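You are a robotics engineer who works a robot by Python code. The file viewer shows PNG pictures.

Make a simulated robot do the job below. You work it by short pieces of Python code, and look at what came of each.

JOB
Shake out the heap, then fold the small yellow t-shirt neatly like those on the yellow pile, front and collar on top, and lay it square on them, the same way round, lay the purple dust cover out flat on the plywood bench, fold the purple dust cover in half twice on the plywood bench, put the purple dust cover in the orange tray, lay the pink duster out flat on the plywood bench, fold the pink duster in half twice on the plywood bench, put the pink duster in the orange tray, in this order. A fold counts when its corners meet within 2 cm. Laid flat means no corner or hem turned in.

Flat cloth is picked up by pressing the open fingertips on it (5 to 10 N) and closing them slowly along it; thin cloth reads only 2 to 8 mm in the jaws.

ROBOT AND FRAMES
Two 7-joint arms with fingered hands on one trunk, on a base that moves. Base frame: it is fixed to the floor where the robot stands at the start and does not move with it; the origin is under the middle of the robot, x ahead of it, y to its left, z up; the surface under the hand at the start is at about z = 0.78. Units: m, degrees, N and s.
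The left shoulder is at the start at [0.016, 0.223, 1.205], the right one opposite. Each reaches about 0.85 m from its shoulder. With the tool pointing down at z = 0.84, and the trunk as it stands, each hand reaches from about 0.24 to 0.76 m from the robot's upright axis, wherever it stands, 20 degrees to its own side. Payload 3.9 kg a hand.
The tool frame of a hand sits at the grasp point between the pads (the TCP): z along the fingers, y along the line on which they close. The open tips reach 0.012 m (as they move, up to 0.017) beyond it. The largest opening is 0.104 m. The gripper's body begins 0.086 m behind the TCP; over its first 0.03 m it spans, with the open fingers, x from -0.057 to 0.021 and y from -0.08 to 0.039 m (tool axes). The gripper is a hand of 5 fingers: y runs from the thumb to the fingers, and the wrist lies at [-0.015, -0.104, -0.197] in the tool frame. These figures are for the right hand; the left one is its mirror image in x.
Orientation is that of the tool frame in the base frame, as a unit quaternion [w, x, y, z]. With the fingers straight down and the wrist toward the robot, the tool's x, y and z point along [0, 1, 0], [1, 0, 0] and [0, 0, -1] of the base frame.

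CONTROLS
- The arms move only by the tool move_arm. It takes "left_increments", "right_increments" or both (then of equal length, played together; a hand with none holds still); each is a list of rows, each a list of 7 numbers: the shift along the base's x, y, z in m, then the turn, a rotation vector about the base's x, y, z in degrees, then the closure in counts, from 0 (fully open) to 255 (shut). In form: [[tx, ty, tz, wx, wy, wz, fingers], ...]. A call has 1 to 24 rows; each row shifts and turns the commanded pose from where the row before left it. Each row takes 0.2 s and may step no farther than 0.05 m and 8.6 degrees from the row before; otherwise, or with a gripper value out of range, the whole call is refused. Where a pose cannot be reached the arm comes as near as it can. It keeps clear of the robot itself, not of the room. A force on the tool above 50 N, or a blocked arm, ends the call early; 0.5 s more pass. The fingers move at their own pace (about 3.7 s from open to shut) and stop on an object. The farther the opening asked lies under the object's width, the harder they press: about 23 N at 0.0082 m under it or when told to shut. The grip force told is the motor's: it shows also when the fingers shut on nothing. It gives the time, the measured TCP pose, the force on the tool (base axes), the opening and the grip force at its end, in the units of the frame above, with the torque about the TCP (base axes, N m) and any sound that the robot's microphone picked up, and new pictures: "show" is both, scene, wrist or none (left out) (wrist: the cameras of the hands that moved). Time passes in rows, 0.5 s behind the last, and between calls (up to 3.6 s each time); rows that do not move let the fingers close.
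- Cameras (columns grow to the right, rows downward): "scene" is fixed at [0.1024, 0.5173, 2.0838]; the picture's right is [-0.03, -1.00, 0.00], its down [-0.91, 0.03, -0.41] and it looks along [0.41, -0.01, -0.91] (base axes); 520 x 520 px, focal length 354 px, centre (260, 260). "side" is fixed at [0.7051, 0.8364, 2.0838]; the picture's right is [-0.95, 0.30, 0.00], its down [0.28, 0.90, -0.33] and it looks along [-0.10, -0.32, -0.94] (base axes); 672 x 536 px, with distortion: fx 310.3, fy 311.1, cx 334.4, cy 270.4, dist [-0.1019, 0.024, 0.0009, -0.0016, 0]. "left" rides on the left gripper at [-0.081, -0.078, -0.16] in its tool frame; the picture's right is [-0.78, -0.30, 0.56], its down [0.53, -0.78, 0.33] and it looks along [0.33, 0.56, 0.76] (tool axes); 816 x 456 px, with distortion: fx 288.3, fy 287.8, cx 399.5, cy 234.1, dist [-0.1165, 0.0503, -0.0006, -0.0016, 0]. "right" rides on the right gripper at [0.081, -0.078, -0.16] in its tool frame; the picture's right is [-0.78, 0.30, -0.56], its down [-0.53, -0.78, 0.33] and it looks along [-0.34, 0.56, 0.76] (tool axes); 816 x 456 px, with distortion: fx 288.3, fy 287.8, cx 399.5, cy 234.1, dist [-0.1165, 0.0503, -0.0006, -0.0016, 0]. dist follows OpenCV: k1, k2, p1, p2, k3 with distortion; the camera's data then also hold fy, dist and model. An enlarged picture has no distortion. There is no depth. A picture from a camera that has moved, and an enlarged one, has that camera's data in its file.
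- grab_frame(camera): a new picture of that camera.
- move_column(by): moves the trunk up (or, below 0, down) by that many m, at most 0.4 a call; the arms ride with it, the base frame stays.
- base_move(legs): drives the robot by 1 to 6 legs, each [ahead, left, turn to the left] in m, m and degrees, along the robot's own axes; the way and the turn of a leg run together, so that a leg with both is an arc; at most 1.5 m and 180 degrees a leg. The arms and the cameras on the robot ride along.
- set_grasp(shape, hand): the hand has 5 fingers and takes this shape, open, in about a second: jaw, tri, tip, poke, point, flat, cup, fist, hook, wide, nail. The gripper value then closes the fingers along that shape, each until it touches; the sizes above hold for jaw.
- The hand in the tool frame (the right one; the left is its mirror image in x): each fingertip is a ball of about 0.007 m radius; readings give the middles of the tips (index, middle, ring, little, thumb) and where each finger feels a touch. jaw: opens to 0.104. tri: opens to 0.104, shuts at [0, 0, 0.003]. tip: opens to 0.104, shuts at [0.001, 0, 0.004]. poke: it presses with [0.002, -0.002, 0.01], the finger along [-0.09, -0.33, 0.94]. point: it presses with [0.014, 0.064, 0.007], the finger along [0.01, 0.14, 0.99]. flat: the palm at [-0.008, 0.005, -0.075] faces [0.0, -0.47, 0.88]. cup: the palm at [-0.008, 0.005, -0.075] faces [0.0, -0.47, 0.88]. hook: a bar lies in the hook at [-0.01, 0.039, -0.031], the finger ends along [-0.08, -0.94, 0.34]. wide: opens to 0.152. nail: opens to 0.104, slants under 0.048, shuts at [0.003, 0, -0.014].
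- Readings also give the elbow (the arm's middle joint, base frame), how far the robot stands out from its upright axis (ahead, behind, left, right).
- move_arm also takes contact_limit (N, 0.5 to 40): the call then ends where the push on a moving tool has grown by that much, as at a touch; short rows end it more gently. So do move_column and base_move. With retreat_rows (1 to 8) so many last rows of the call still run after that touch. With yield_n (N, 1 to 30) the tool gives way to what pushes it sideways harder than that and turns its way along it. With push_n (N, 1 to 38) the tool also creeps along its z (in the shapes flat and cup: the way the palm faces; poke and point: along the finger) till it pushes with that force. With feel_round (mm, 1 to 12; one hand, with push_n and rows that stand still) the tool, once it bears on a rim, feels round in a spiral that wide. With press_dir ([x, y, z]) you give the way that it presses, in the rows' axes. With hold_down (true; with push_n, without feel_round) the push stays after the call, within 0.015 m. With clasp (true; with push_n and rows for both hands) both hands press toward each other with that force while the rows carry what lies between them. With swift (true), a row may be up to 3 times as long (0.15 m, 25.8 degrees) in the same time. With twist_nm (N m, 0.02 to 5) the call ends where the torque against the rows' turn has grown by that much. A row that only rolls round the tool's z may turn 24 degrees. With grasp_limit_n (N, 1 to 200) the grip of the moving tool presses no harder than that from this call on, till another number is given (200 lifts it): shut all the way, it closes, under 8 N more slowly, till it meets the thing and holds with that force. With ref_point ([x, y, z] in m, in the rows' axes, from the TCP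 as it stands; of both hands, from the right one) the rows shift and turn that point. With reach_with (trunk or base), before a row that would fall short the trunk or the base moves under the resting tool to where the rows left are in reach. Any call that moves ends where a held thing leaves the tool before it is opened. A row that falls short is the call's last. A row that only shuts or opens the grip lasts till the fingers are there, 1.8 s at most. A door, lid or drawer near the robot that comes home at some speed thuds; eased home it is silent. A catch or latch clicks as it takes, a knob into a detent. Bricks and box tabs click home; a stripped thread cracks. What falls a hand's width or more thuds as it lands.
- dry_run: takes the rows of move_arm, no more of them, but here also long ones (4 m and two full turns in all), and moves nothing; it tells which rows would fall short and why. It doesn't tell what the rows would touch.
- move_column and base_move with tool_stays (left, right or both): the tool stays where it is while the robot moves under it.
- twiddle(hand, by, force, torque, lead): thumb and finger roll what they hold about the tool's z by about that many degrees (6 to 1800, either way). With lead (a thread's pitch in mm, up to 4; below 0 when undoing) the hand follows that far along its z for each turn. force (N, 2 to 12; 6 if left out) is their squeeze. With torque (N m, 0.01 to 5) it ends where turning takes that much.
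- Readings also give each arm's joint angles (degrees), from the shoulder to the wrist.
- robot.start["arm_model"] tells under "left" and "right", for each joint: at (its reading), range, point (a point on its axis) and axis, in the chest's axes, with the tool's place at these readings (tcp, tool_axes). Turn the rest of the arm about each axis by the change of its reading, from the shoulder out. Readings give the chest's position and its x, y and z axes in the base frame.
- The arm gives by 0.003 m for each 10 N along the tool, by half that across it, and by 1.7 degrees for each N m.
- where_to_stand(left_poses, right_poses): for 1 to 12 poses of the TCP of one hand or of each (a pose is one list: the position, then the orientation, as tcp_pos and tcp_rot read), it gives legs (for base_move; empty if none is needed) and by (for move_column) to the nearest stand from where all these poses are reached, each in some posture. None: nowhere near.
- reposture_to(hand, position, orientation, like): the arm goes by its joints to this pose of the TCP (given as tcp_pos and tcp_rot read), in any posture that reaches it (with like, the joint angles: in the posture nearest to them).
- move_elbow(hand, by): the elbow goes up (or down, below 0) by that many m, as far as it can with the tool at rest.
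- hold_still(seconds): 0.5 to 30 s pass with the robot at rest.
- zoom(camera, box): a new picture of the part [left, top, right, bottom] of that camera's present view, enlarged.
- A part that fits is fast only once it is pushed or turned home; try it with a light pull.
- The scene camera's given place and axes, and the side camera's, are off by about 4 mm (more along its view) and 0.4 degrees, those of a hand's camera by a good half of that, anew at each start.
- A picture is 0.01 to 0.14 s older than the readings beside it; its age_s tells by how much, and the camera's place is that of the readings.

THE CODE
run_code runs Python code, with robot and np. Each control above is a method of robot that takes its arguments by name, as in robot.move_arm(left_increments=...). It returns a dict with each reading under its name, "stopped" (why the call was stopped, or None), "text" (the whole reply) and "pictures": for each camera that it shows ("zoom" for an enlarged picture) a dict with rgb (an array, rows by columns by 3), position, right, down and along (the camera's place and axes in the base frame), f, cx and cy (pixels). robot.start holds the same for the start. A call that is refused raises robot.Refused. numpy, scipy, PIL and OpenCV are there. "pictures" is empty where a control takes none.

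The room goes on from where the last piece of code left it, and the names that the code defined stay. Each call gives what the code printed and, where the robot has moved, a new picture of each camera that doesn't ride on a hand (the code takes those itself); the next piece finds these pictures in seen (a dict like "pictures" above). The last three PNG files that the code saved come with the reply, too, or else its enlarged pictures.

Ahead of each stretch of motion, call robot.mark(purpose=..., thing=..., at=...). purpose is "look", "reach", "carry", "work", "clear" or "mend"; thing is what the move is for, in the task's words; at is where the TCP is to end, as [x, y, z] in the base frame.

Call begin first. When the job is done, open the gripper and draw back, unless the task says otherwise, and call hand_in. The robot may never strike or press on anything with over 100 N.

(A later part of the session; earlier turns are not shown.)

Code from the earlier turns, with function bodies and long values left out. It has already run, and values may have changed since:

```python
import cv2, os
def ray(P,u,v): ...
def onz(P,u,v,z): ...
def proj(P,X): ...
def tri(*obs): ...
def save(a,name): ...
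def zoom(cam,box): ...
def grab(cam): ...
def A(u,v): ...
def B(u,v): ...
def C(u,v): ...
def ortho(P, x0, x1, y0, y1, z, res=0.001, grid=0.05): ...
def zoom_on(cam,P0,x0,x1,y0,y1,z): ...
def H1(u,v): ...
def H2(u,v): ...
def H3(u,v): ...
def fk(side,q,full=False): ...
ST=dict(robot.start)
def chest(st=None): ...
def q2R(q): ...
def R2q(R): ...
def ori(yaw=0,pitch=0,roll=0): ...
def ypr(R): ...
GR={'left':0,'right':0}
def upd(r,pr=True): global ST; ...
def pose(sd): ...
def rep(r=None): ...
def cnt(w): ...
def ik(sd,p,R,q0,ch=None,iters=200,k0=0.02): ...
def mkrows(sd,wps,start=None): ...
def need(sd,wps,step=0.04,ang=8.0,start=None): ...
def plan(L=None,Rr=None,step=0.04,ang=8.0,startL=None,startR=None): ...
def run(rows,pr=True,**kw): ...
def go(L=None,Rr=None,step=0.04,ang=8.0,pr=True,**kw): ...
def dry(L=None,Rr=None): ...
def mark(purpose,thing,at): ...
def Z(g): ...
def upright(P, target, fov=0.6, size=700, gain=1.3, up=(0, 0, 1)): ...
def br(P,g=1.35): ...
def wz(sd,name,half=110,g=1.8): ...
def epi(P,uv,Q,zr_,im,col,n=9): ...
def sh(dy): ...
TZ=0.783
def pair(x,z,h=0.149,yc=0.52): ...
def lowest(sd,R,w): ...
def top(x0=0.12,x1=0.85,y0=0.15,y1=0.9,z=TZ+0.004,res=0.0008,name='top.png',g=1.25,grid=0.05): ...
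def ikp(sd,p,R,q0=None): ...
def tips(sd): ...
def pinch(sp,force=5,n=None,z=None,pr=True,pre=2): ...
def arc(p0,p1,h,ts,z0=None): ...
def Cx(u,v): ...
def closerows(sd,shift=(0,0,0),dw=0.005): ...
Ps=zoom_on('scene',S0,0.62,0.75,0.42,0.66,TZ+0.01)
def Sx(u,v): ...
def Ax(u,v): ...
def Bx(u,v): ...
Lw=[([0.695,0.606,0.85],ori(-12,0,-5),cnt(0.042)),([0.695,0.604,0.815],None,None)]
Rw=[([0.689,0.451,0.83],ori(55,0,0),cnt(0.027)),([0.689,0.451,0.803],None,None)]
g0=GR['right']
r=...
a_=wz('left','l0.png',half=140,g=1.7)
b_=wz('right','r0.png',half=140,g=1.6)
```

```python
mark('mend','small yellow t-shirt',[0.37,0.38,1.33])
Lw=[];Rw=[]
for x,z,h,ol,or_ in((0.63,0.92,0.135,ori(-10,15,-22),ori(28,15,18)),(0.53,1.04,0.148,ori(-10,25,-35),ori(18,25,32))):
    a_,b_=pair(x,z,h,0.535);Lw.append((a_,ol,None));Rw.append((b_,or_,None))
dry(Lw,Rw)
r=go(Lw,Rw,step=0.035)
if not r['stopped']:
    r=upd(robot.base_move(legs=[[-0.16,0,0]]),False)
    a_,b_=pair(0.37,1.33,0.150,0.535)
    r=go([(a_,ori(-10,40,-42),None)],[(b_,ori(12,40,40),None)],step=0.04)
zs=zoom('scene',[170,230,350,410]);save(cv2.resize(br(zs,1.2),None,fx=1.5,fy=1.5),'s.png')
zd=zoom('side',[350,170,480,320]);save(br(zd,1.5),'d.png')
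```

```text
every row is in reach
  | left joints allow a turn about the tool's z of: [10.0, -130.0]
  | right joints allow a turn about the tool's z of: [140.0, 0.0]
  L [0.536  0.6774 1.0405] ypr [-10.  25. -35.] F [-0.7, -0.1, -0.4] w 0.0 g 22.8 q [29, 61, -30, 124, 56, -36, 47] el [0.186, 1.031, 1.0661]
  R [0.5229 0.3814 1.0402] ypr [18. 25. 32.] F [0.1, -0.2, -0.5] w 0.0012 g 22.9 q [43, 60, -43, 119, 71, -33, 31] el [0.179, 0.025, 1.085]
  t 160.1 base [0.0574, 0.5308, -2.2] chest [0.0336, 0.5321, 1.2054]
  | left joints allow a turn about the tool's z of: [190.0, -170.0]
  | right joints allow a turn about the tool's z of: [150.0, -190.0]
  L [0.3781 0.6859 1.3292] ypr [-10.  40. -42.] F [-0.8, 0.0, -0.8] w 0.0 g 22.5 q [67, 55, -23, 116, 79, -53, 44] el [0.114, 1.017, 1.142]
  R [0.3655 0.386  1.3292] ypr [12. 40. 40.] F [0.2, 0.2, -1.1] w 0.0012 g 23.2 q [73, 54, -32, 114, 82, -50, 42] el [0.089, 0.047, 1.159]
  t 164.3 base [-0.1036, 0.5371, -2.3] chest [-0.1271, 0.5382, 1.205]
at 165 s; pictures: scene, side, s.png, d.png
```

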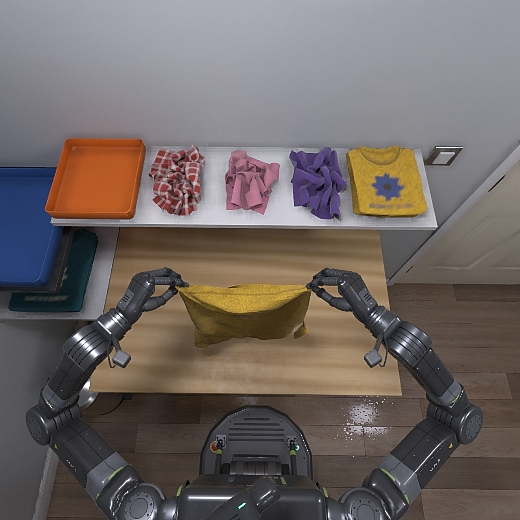

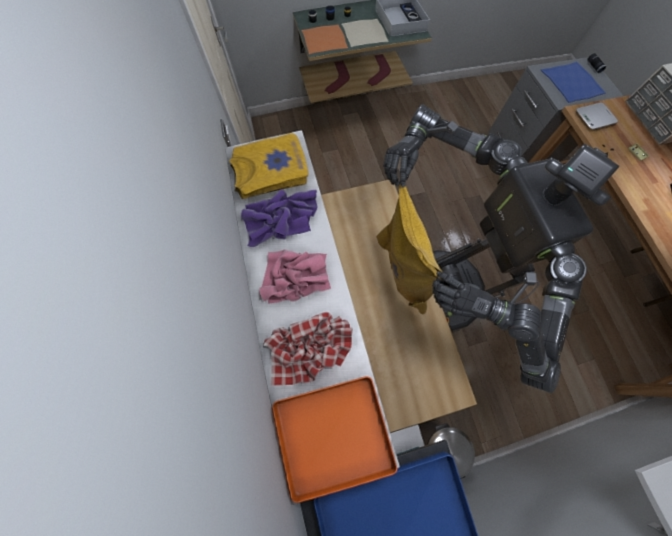

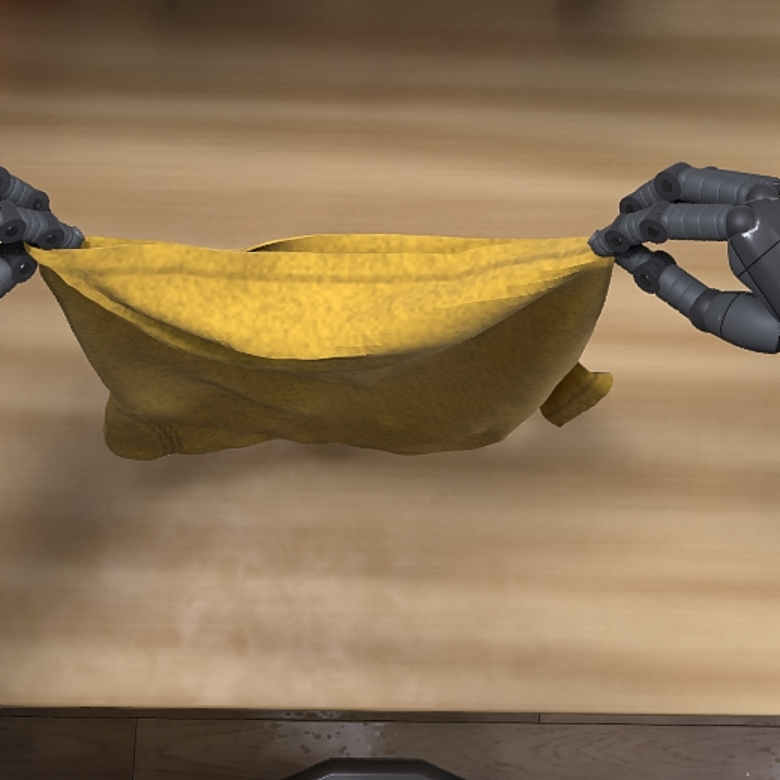

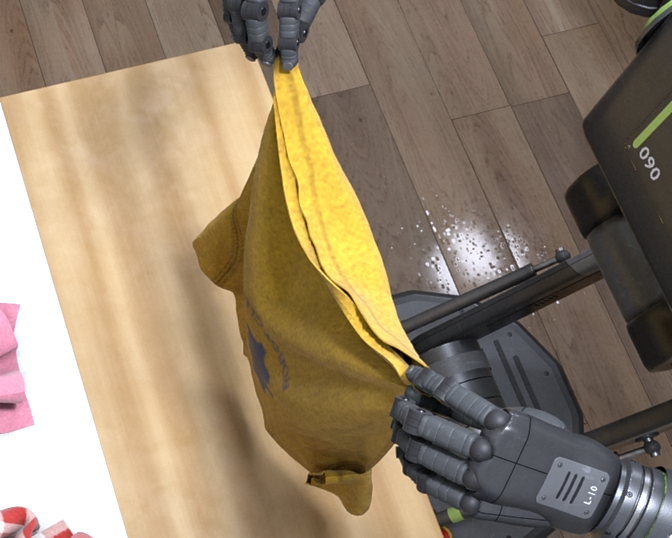

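```python
Lw=[];Rw=[]
for x,z,ol,or_ in((0.215,1.285,ori(-18,35,-55),ori(18,35,52)),(0.215,1.235,ori(-18,32,-55),ori(18,30,52)),(0.33,1.125,ori(-12,32,-45),ori(14,30,42)),(0.46,0.98,ori(-8,34,-35),ori(12,32,32)),(0.555,0.865,ori(-8,36,-28),ori(12,36,25))):
    a_,b_=pair(x,z,0.158,0.535);Lw.append((a_,ol,None));Rw.append((b_,or_,None))
dry(Lw,Rw)
mark('mend','small yellow t-shirt',Rw[-1][0])
r=go(Lw[:1],Rw[:1],step=0.033)
if not r['stopped']: r=go(Lw[1:],Rw[1:],step=0.033)
P=top()
```

```text
every row is in reach
  | left joints allow a turn about the tool's z of: [210.0, -170.0]
  | right joints allow a turn about the tool's z of: [170.0, -210.0]
  L [0.2212 0.7013 1.2852] ypr [-18.  35. -55.] F [-0.1, 0.1, -0.8] w 0.0 g 23.2 q [21, 65, 21, 134, 112, -48, 35] el [-0.006, 1.057, 1.088]
  R [0.2085 0.3855 1.2849] ypr [18. 35. 52.] F [0.6, 0.4, -0.5] w 0.001 g 23.7 q [34, 80, -2, 136, 119, -32, 31] el [-0.062, -0.01, 1.168]
  t 170.5 base [-0.1036, 0.5371, -2.3] chest [-0.1288, 0.5384, 1.2053]
  | left joints allow a turn about the tool's z of: [0.0, 0.0]
  | right joints allow a turn about the tool's z of: [0.0, -50.0]
  L [0.5628 0.686  0.8639] ypr [ -8.  36. -28.] F [-0.8, 0.0, -0.2] w 0.0 g 23.2 q [34, 26, -30, 67, 89, -18, -31] el [0.102, 0.889, 0.965]
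  R [0.5476 0.3711 0.8645] ypr [12. 36. 25.] F [0.3, 0.4, -0.2] w 0.0007 g 22.7 q [38, 26, -37, 65, 99, -20, -41] el [0.091, 0.172, 0.976]
  t 175.4 base [-0.1036, 0.5371, -2.3] chest [-0.1265, 0.5383, 1.2053]
at 175 s; pictures: scene, side, top.png
```

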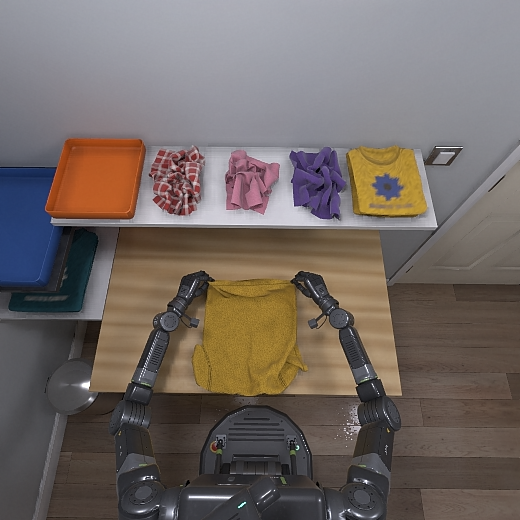

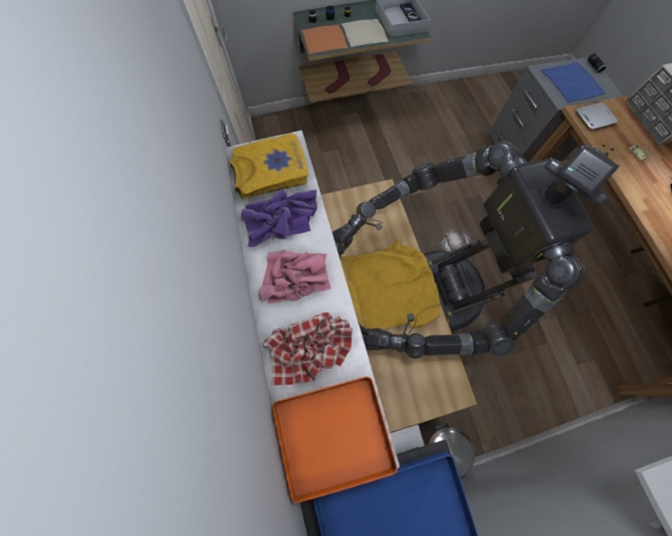

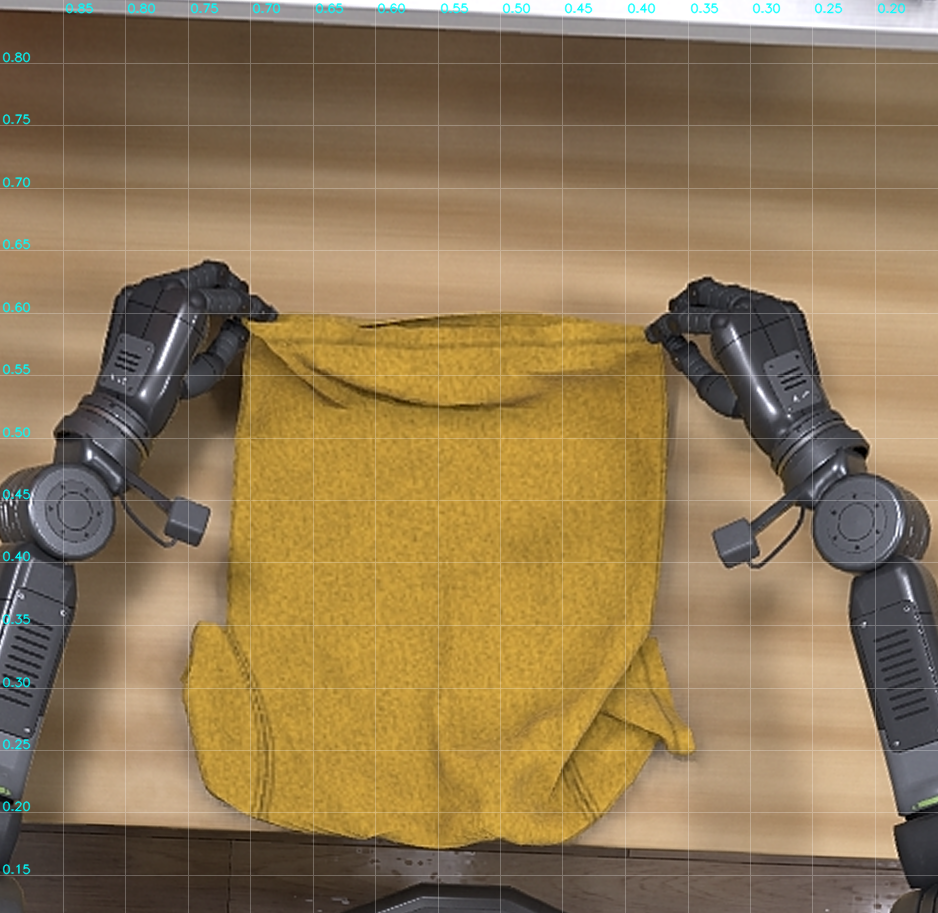

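```python
mark('mend','small yellow t-shirt',[0.68,0.37,0.86])
r=upd(robot.base_move(legs=[[0.125,0.0,0]]))
P=top()
```

```text
L [0.6894 0.6807 0.8642] ypr [ -8.  36. -28.] F [-0.8, -0.2, -0.3] w 0.0 g 23.2 q [34, 26, -30, 67, 89, -18, -31] el [0.229, 0.884, 0.965]
  R [0.6741 0.3656 0.8649] ypr [12. 36. 25.] F [0.0, 0.2, -0.7] w 0.0007 g 22.7 q [38, 26, -37, 65, 99, -20, -41] el [0.217, 0.167, 0.976]
  t 177.4 base [0.0215, 0.5326, -2.3] chest [0.0001, 0.5334, 1.2053]
at 177 s; pictures: scene, side, top.png
```

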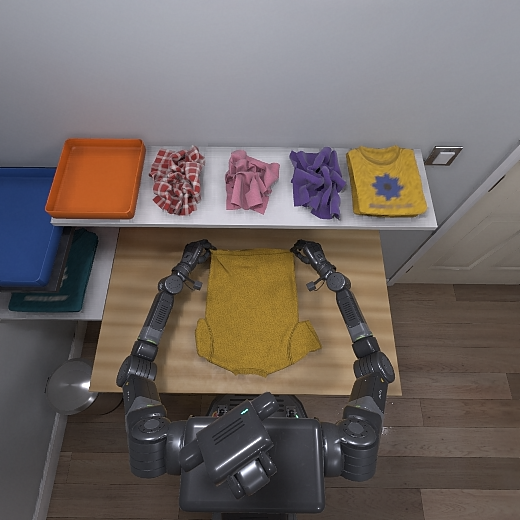

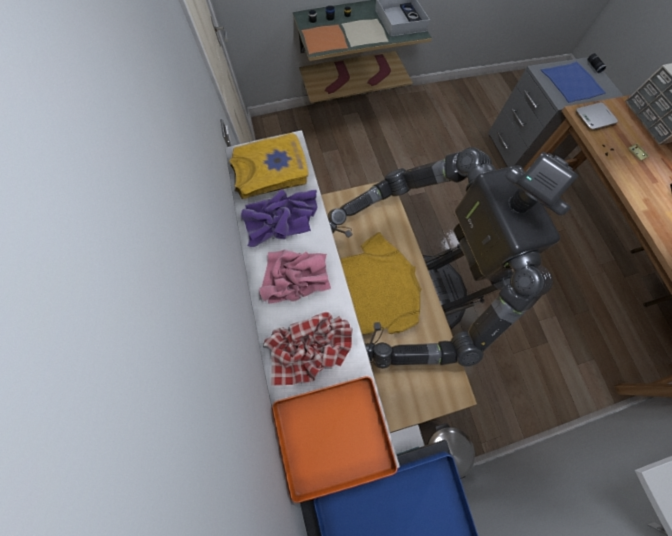

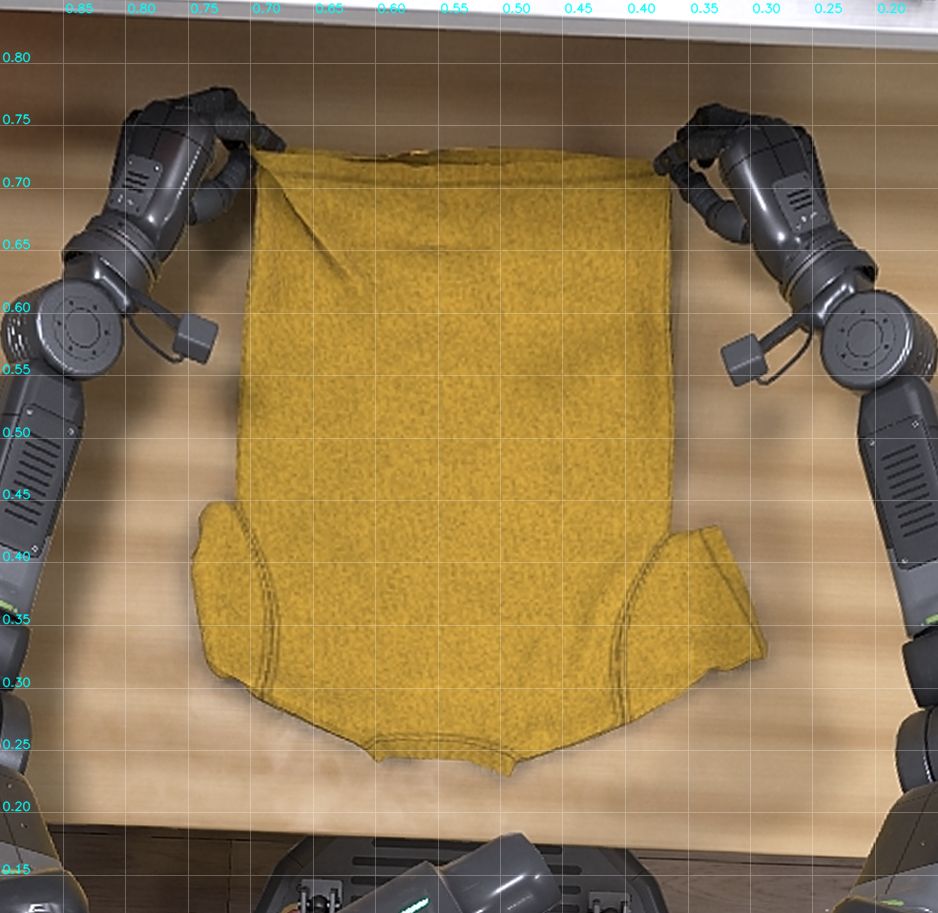

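```python
pl,_=pose('left');pr_,_=pose('right')
mark('work','small yellow t-shirt',[0.687,0.366,0.806])
r=go([([0.702,0.681,0.808],ori(-8,36,-22),None),(None,None,None,2)],[([0.688,0.366,0.807],ori(12,36,20),None),(None,None,cnt(0.032),2)],step=0.015)
if ST['right_width']>0.025:
    mark('reach','small yellow t-shirt',[0.335,0.731,0.83])
    Rw=[([0.683,0.345,0.83],None,None),([0.62,0.36,0.89],ori(25,28,15),None),([0.44,0.53,0.90],ori(60,12,5),None),([0.335,0.731,0.83],ori(85,0,0),None)]
    dry(Rr=Rw)
    r=go(Rr=Rw,step=0.045)
    b_=wz('right','r.png',g=1.3)
P=top()
```

```text
| left joints allow a turn about the tool's z of: [0.0, 0.0]
  | right joints allow a turn about the tool's z of: [0.0, -30.0]
  L [0.7009 0.6813 0.8087] ypr [ -8.  36. -22.] F [-0.6, -0.1, 0.1] w 0.0 g 23.1 q [33, 19, -26, 57, 93, -15, -48] el [0.232, 0.848, 0.95]
  R [0.6882 0.3665 0.8067] ypr [12. 36. 20.] F [0.4, 0.0, -0.3] w 0.0343 g 0.1 q [37, 17, -29, 52, 103, -20, -60] el [0.224, 0.213, 0.959]
  t 180.1 base [0.0215, 0.5326, -2.3] chest [0.0005, 0.5335, 1.2053]
every row is in reach
  | right joints allow a turn about the tool's z of: [60.0, -70.0]
  L [0.7008 0.6821 0.8082] ypr [ -8.  36. -22.] F [-0.6, 0.2, 0.3] w 0.0 g 23.4 q [33, 19, -26, 57, 93, -15, -48] el [0.232, 0.847, 0.95]
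  R [0.3345 0.731  0.8301] ypr [85. -0.  0.] F [0.4, -0.3, -0.6] w 0.0343 g 0.0 q [52, -2, -81, 90, 52, -61, -3] el [0.285, 0.327, 1.0]
  t 183.5 base [0.0215, 0.5326, -2.3] chest [0.0, 0.5356, 1.2055]
at 184 s; pictures: scene, side, r.png, top.png
```

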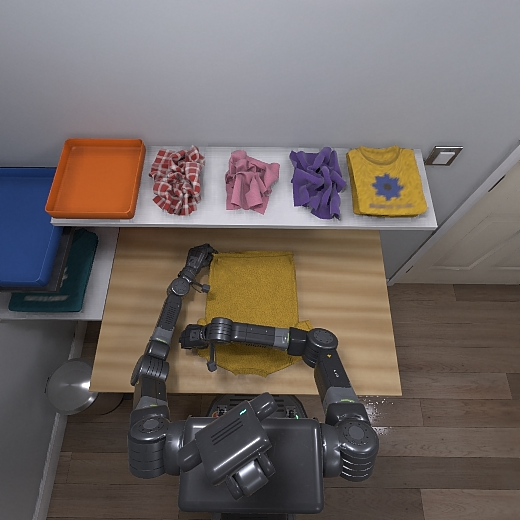

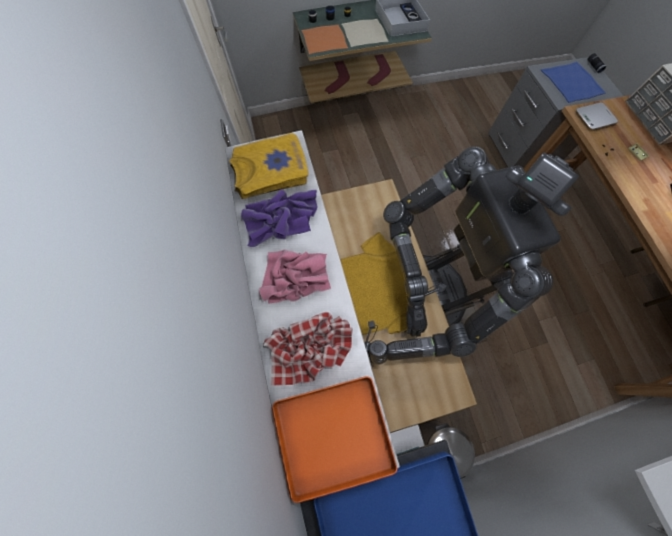

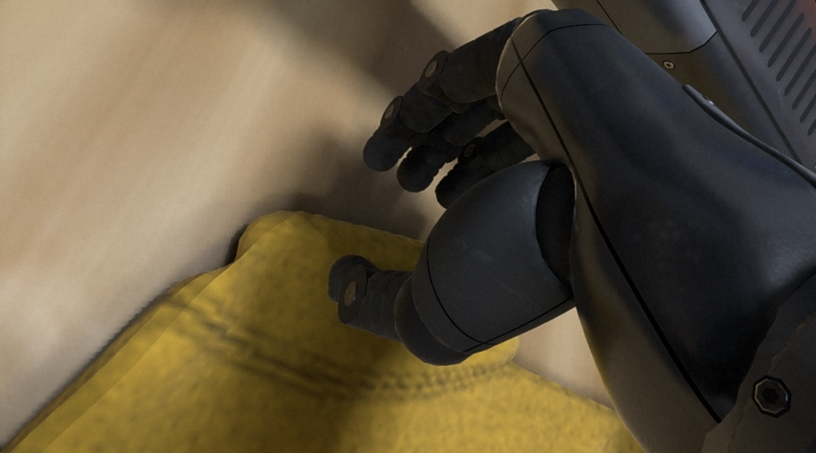

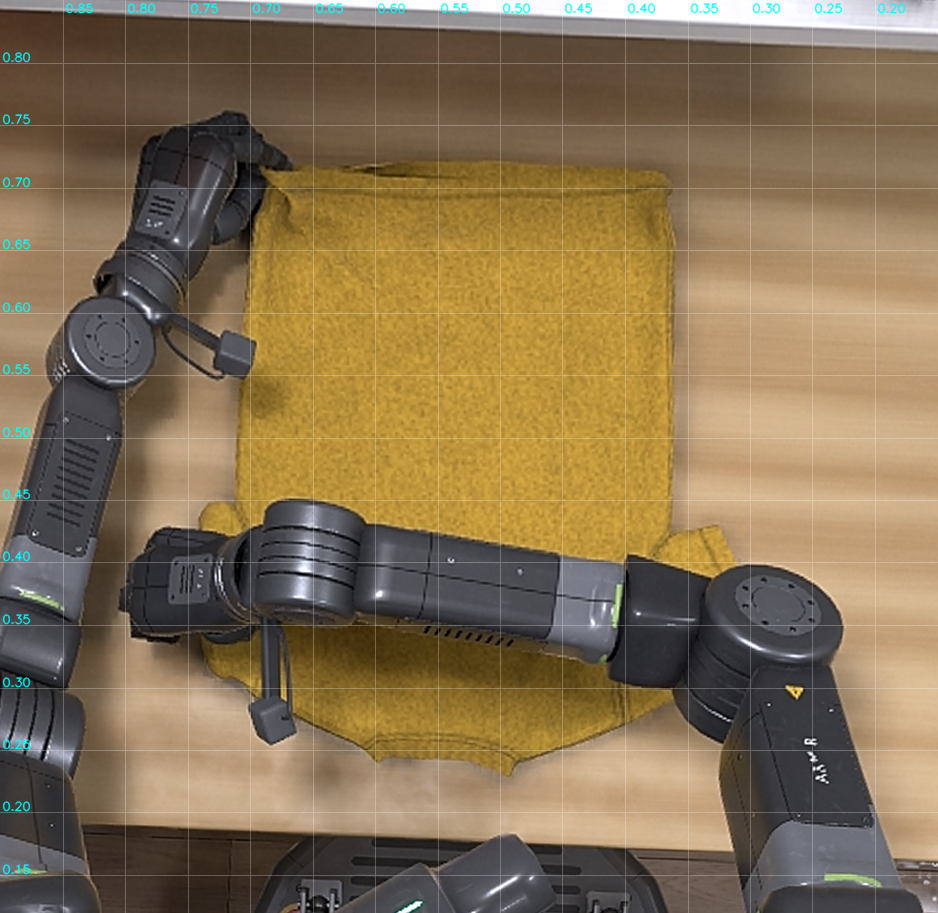

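```python
mark('work','small yellow t-shirt',[0.333,0.585,0.81])
r=pinch({'right':((0.3345,0.731),(-0.001,-0.010))})
if not r['stopped'] and ST['right_width']>0.002:
    ts=[0.14,0.28,0.42,0.56,0.70,0.82]
    pl,_=pose('left');pr_,_=pose('right')
    Lw=[(p,ori(-8,36-20*t,-22+50*t),None) for p,t in zip(arc(pl,[0.697,0.580,0.806],0.034,ts),ts)]
    Rw=[(p,ori(85-5*t,28*t),None) for p,t in zip(arc(pr_,[0.329,0.581,0.808],0.062,ts),ts)]
    dry(Lw,Rw)
    r=go(Lw,Rw,step=0.02)
P=top(0.2,0.78,0.25,0.80,TZ+0.006,0.0006,grid=0.02)
w=grab('right');w2=grab('left');save(np.vstack([br(w,1.3),br(w2,1.3)]),'r.png')
```

```text
| right joints allow a turn about the tool's z of: [60.0, -70.0]
  L [0.7006 0.6821 0.8085] ypr [ -8.  36. -22.] F [-0.8, 0.1, -0.1] w 0.0 g 22.9 q [33, 19, -26, 57, 94, -15, -49] el [0.232, 0.847, 0.95]
  R [0.3337 0.7215 0.7938] ypr [85.  0.  0.] F [-0.2, -1.7, 7.2] w 0.0 g 23.0 q [48, 0, -82, 87, 50, -57, -5] el [0.273, 0.319, 0.986]
  t 187.6 base [0.0215, 0.5326, -2.3] chest [-0.0004, 0.5348, 1.2054]
at 188 s; pictures: scene, side, top.png, r.png
```

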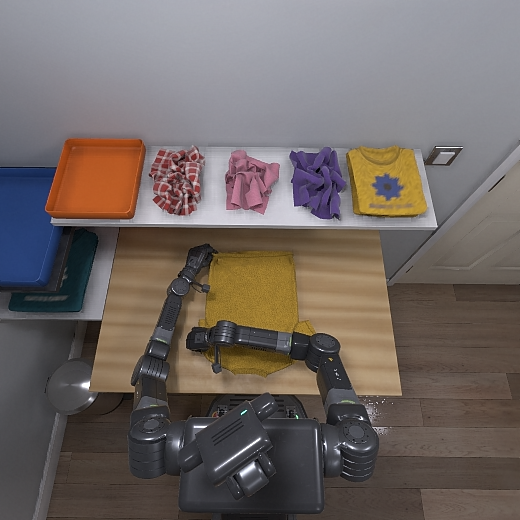

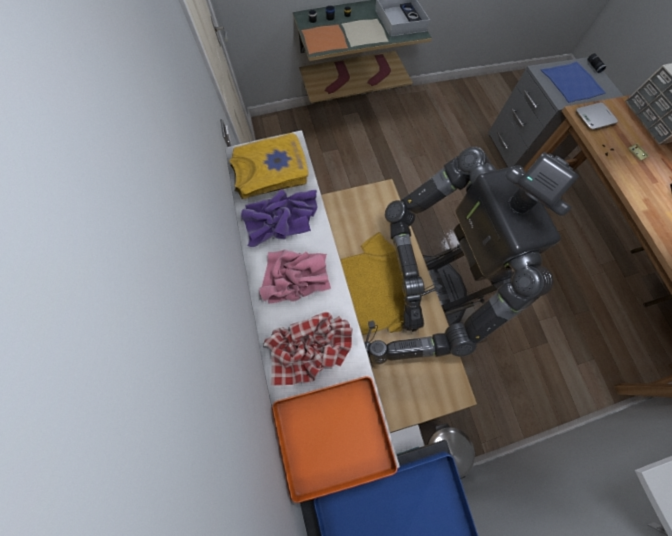

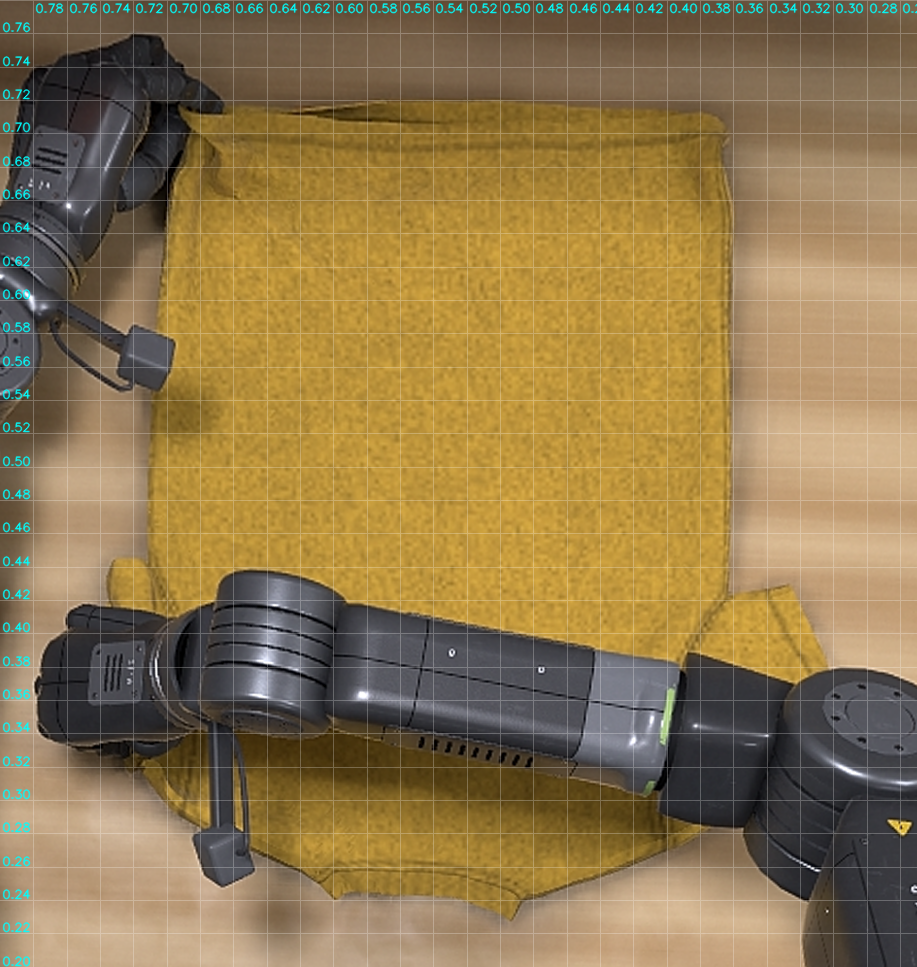

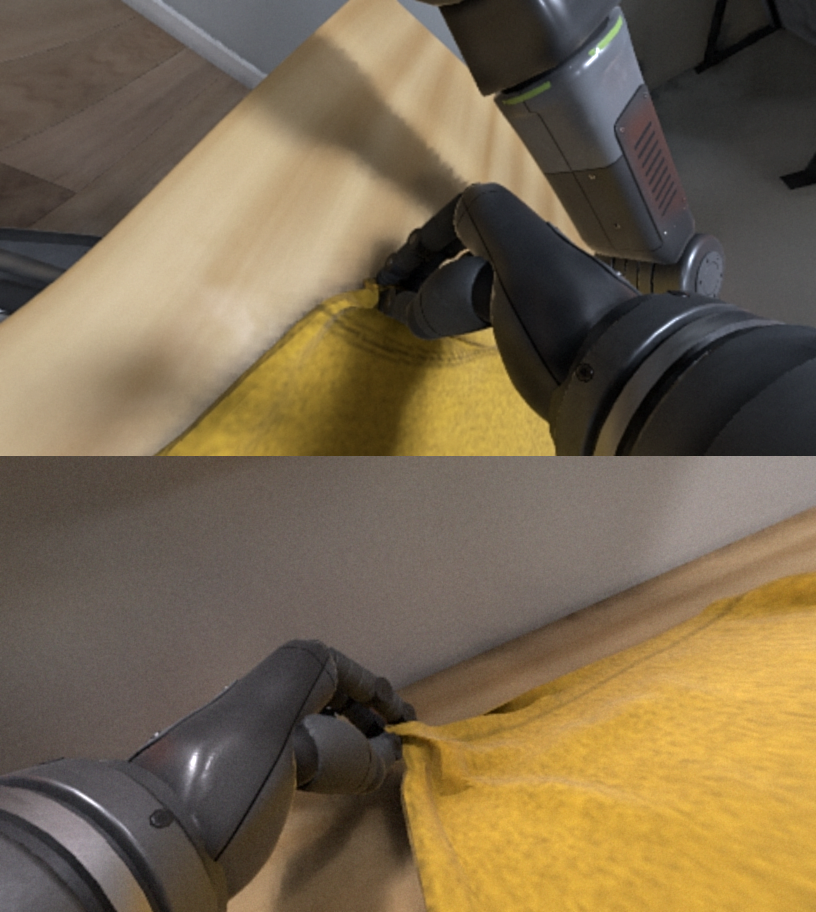

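```python
b_=wz('right','r.png',half=60,g=1.7);print(ST['right_fingertips'])
```

```text
[[0.0059, 0.0028, 0.0039], [-0.0107, 0.0016, 0.0053], [-0.0276, -0.0004, 0.0008], [-0.0427, 0.0032, -0.0119], [-0.0002, -0.0119, 0.0035]]
at 188 s; pictures: r.png
```

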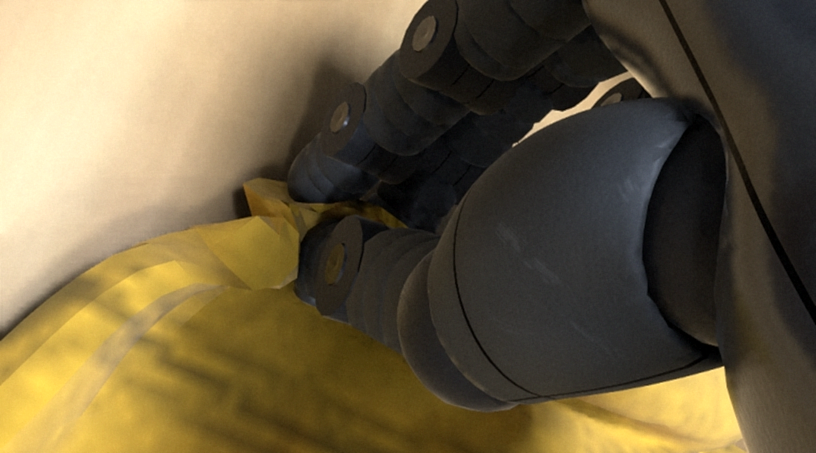

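```python
ts=[0.14,0.28,0.42,0.56,0.70,0.82]
pl,_=pose('left');pr_,_=pose('right')
Lw=[(p,ori(-8,36-20*t,-22+50*t),None) for p,t in zip(arc(pl,[0.697,0.580,0.806],0.034,ts),ts)]
Rw=[(p,ori(85-5*t,28*t),None) for p,t in zip(arc(pr_,[0.329,0.581,0.808],0.062,ts),ts)]
dry(Lw,Rw)
r=go(Lw[:1],Rw[:1],step=0.015)
b_=wz('right','r.png',half=80,g=1.6)
```

```text
left hand would fall short: row 3 (row 3: the arm would meet the other arm; short by 0.016 m and 6.0 degrees; another posture of the arm reaches the last pose; with reach_with the robot looks for a place from which the rows are in reach)
right hand would fall short: row 3 (row 3: the arm would meet the other arm; short by 0.022 m and 3.0 degrees; another posture of the arm reaches the last pose; with reach_with the robot looks for a place from which the rows are in reach)
  | left joints allow a turn about the tool's z of: [0.0, 0.0]
  | right joints allow a turn about the tool's z of: [70.0, -80.0]
  L [0.7005 0.6764 0.8229] ypr [ -8.  33. -15.] F [-0.5, -0.1, 0.2] w 0.0 g 22.9 q [32, 17, -23, 66, 43, -19, -6] el [0.227, 0.836, 0.942]
  R [0.3341 0.714  0.8182] ypr [85.  4. -0.] F [0.0, 0.0, 0.0] w 0.0 g 23.1 q [49, 4, -80, 93, 50, -56, -4] el [0.274, 0.299, 0.986]
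  t 188.9 base [0.0215, 0.5326, -2.3] chest [-0.0, 0.5344, 1.2048]
at 189 s; pictures: scene, side, r.png
```

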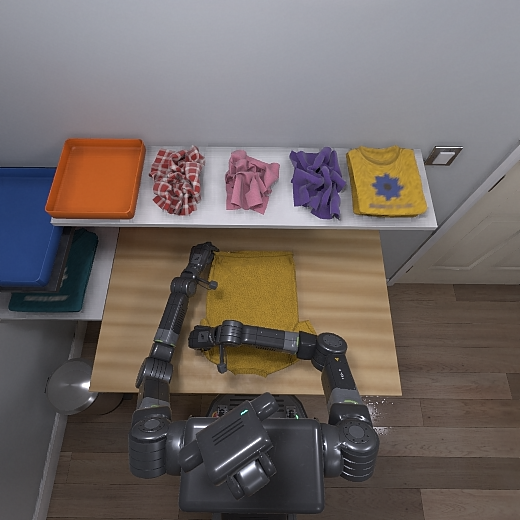

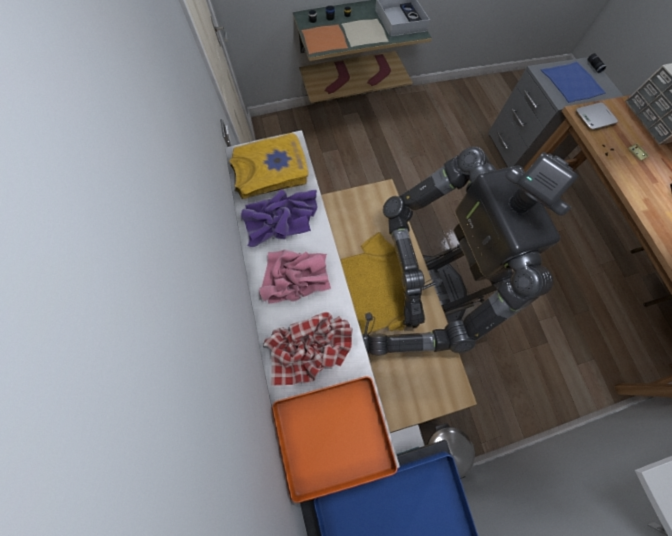

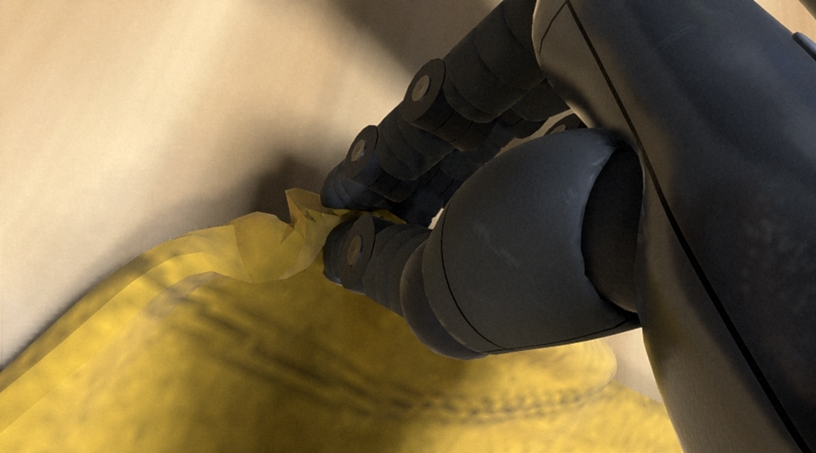

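```python
PL=arc(pl,[0.697,0.580,0.806],0.034,ts+[1.0]);PR=arc(pr_,[0.329,0.581,0.808],0.062,ts+[1.0])
tt=ts+[1.0]
def variant(yawE,pitE,rollE,pw=1.5):
    L=[]
    for p,t in zip(PL,tt):
        s=(t-0.14)/0.86;s2=min(1,s*2.2)
        L.append((p,ori(-8+(yawE+8)*s2,33+(pitE-33)*s2,-15+(rollE+15)*s**pw),None))
    R=[(p,ori(85-5*t,28*t),None) for p,t in zip(PR,tt)]
    return L[1:],R[1:]
for v in((-8,10,20),(-20,12,15),(-20,18,5),(-8,8,5)):
    print(v);dry(*variant(*v))
```

```text
(-8, 10, 20)
every row is in reach
(-20, 12, 15)
every row is in reach
(-20, 18, 5)
every row is in reach
(-8, 8, 5)
every row is in reach
at 189 s; pictures: scene, side
```

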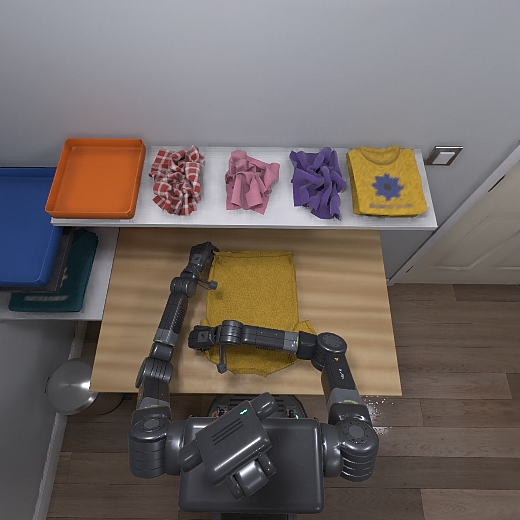

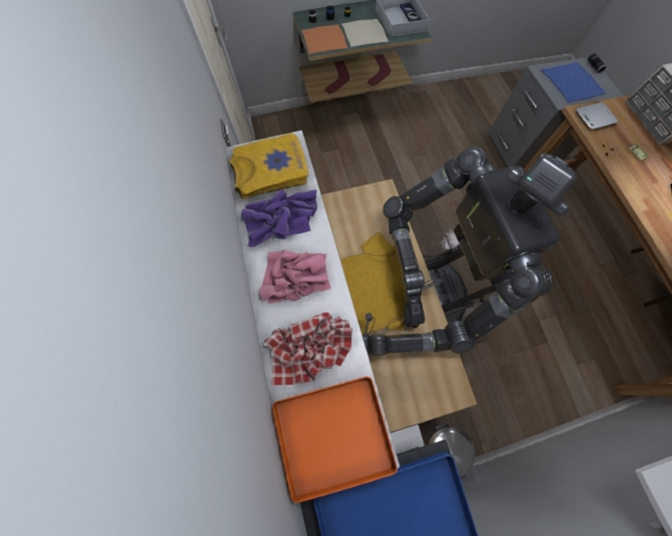

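```python
Lw,Rw=variant(-8,10,22)
r=go(Lw[:-1],Rw[:-1],step=0.02)
P=top(0.2,0.78,0.25,0.80,TZ+0.006,0.0006,grid=0.02)
w=grab('right');w2=grab('left');save(np.vstack([br(w,1.3),br(w2,1.3)]),'r.png')
```

```text
| left joints allow a turn about the tool's z of: [60.0, -50.0]
  | right joints allow a turn about the tool's z of: [80.0, -270.0]
  L [0.6975 0.5881 0.8246] ypr [-8. 10. 11.] F [-0.3, 0.1, 0.3] w 0.0 g 23.1 q [47, 0, -34, 56, -6, -57, 27] el [0.293, 0.732, 0.989]
  R [0.3289 0.5924 0.8405] ypr [81. 23.  0.] F [0.3, -0.1, -0.5] w 0.0 g 23.3 q [39, 33, -74, 114, 61, -33, -18] el [0.203, 0.138, 0.986]
  t 192.6 base [0.0215, 0.5326, -2.3] chest [-0.0, 0.5327, 1.2057]
at 193 s; pictures: scene, side, top.png, r.png
```

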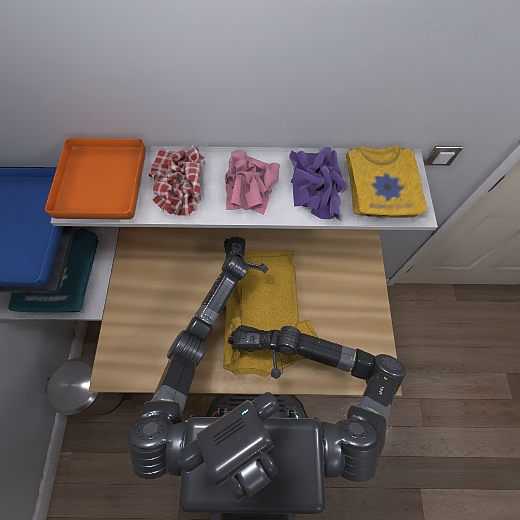

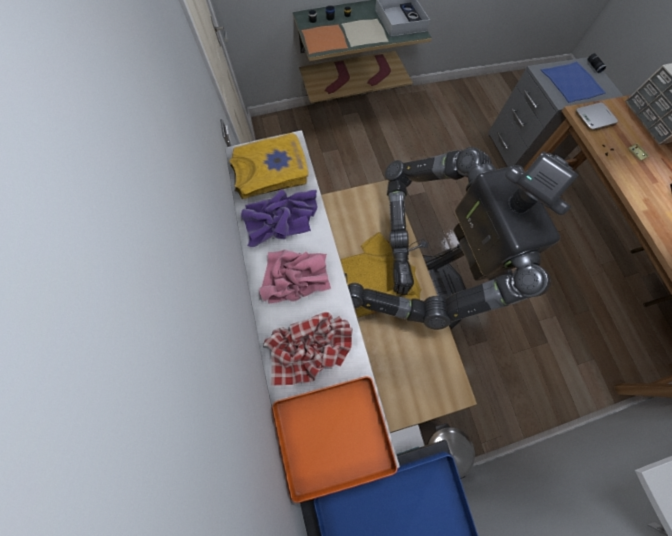

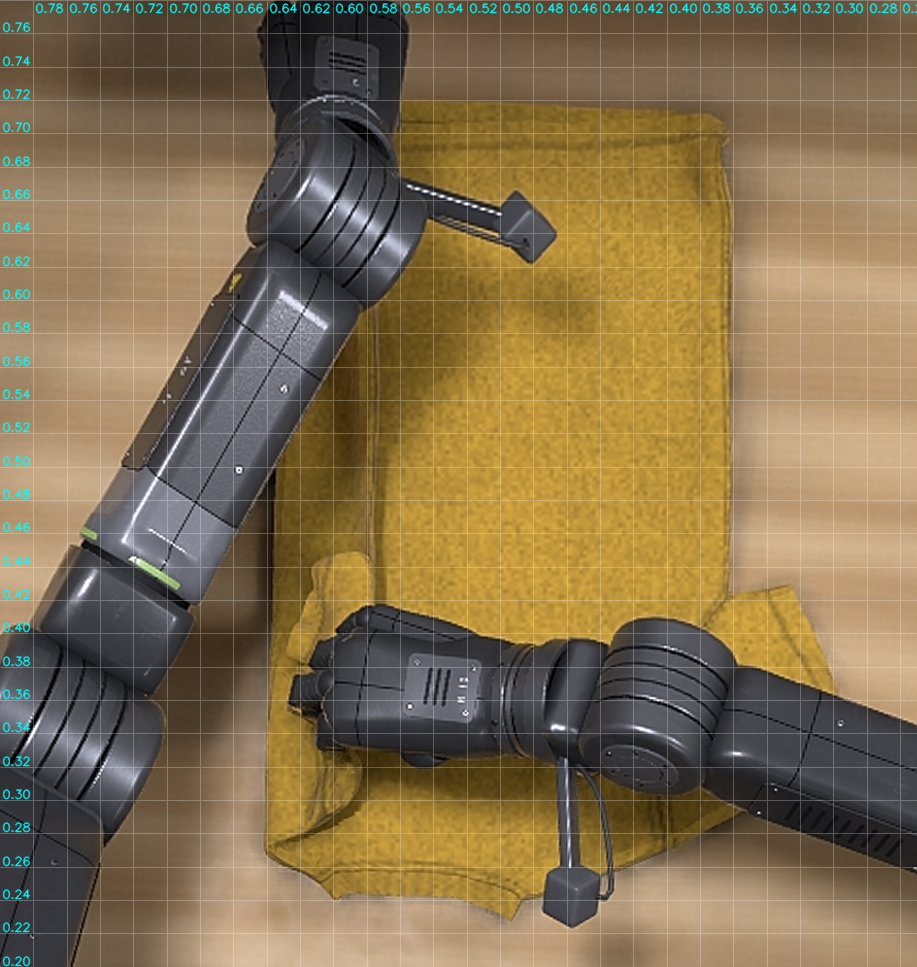

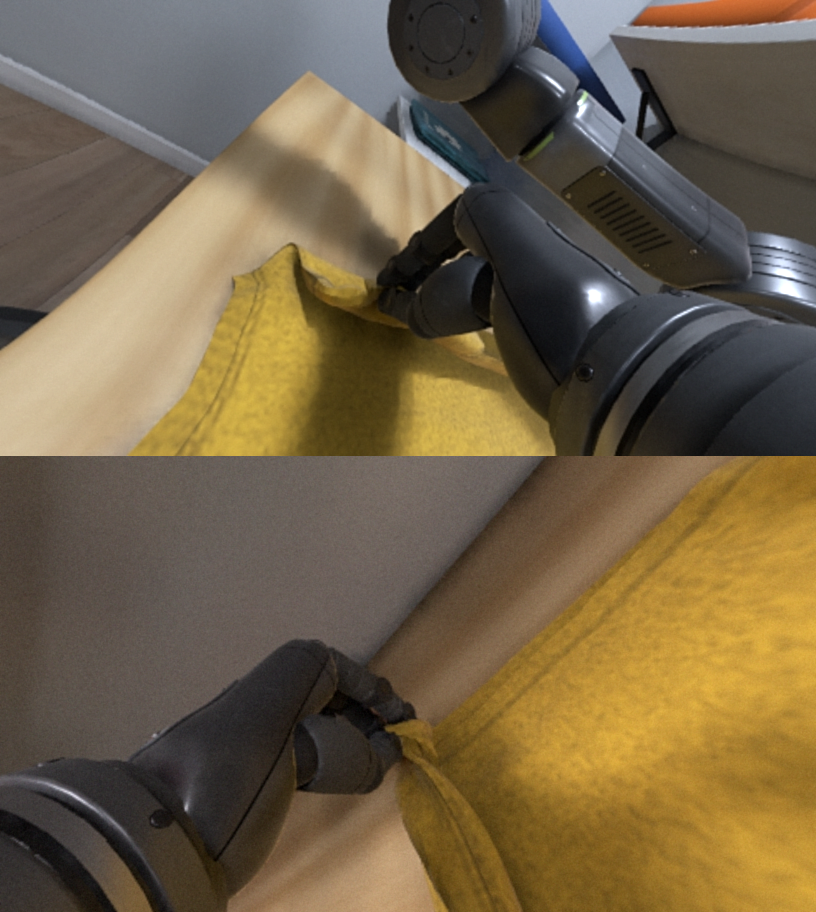

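```python
for uv in((400,345),(412,385),(436,448)): print(onz(w2,*uv,TZ+0.008))
print(onz(w2,437,280,TZ+0.003))
```

```text
[0.6874 0.6367 0.791 ]
[0.6552 0.6365 0.791 ]
[0.6134 0.6323 0.791 ]
[0.7144 0.5848 0.786 ]
at 193 s; pictures: none, as the robot has not moved
```

```python
r=go([([0.698,0.572,0.816],ori(-8,10,18),None),([0.699,0.562,0.805],ori(-8,8,22),None),(None,None,cnt(0.04),2)],
     [([0.329,0.581,0.825],ori(80,26),None),([0.329,0.576,0.808],ori(80,26),None),(None,None,cnt(0.032),2)],step=0.012)
w=grab('right');w2=grab('left');save(np.vstack([br(w,1.3),br(w2,1.3)]),'r.png')
```

```text
| left joints allow a turn about the tool's z of: [50.0, -20.0]
  | right joints allow a turn about the tool's z of: [70.0, -170.0]
  L [0.6984 0.5615 0.8045] ypr [-8.  8. 22.] F [-0.5, 0.3, 0.7] w 0.0394 g 0.0 q [54, -7, -48, 39, -11, -58, 38] el [0.313, 0.69, 1.022]
  R [0.3289 0.5759 0.8074] ypr [80. 26. -0.] F [0.4, -0.4, -0.1] w 0.0338 g 0.1 q [38, 37, -78, 110, 69, -23, -30] el [0.188, 0.123, 0.986]
  t 195.2 base [0.0215, 0.5326, -2.3] chest [0.0002, 0.5323, 1.2049]
at 195 s; pictures: scene, side, r.png
```

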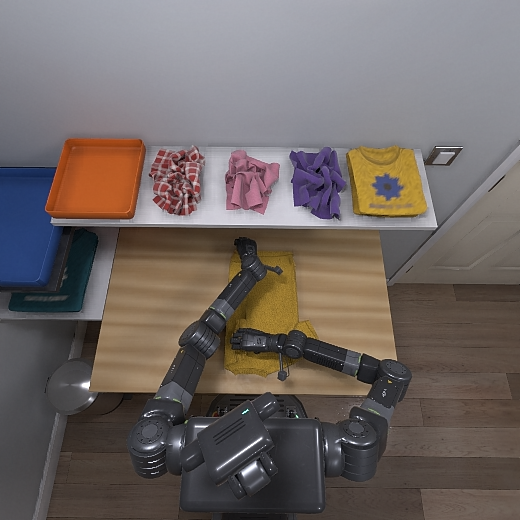

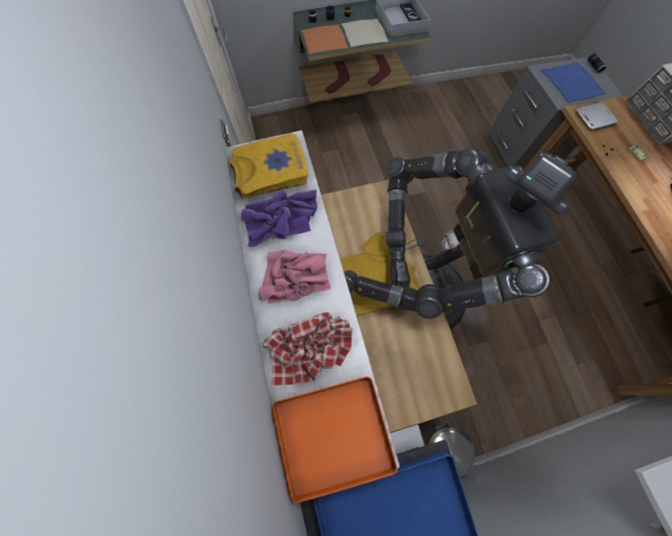

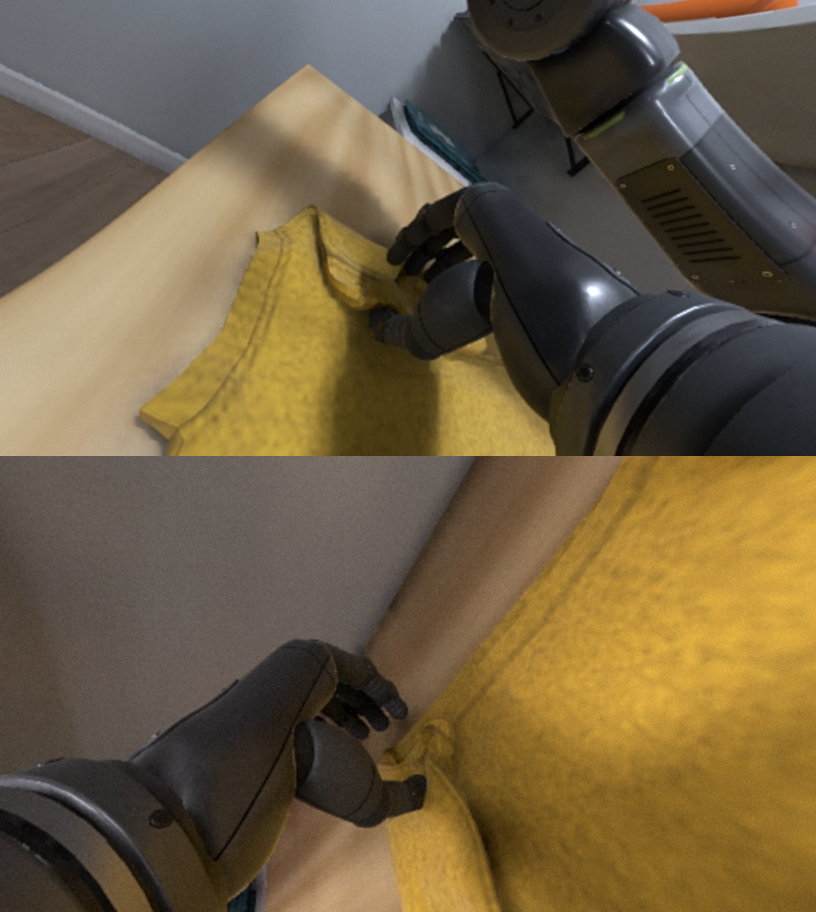

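```python
mark('reach','small yellow t-shirt',[0.705,0.377,0.83])
Lw=[([0.698,0.558,0.84],ori(-8,8,12),None),([0.56,0.60,0.90],ori(-35,10,0),cnt(0.03)),([0.40,0.48,0.89],ori(-70,5,0),None),([0.331,0.338,0.83],ori(-88,0,0),None)]
Rw=[([0.329,0.568,0.845],None,None),([0.48,0.39,0.90],ori(45,15),cnt(0.026)),([0.65,0.36,0.88],ori(12,5),None),([0.705,0.377,0.83],ori(3,0),None)]
dry(Lw,Rw)
```

```text
every row is in reach
at 195 s; pictures: scene, side
```

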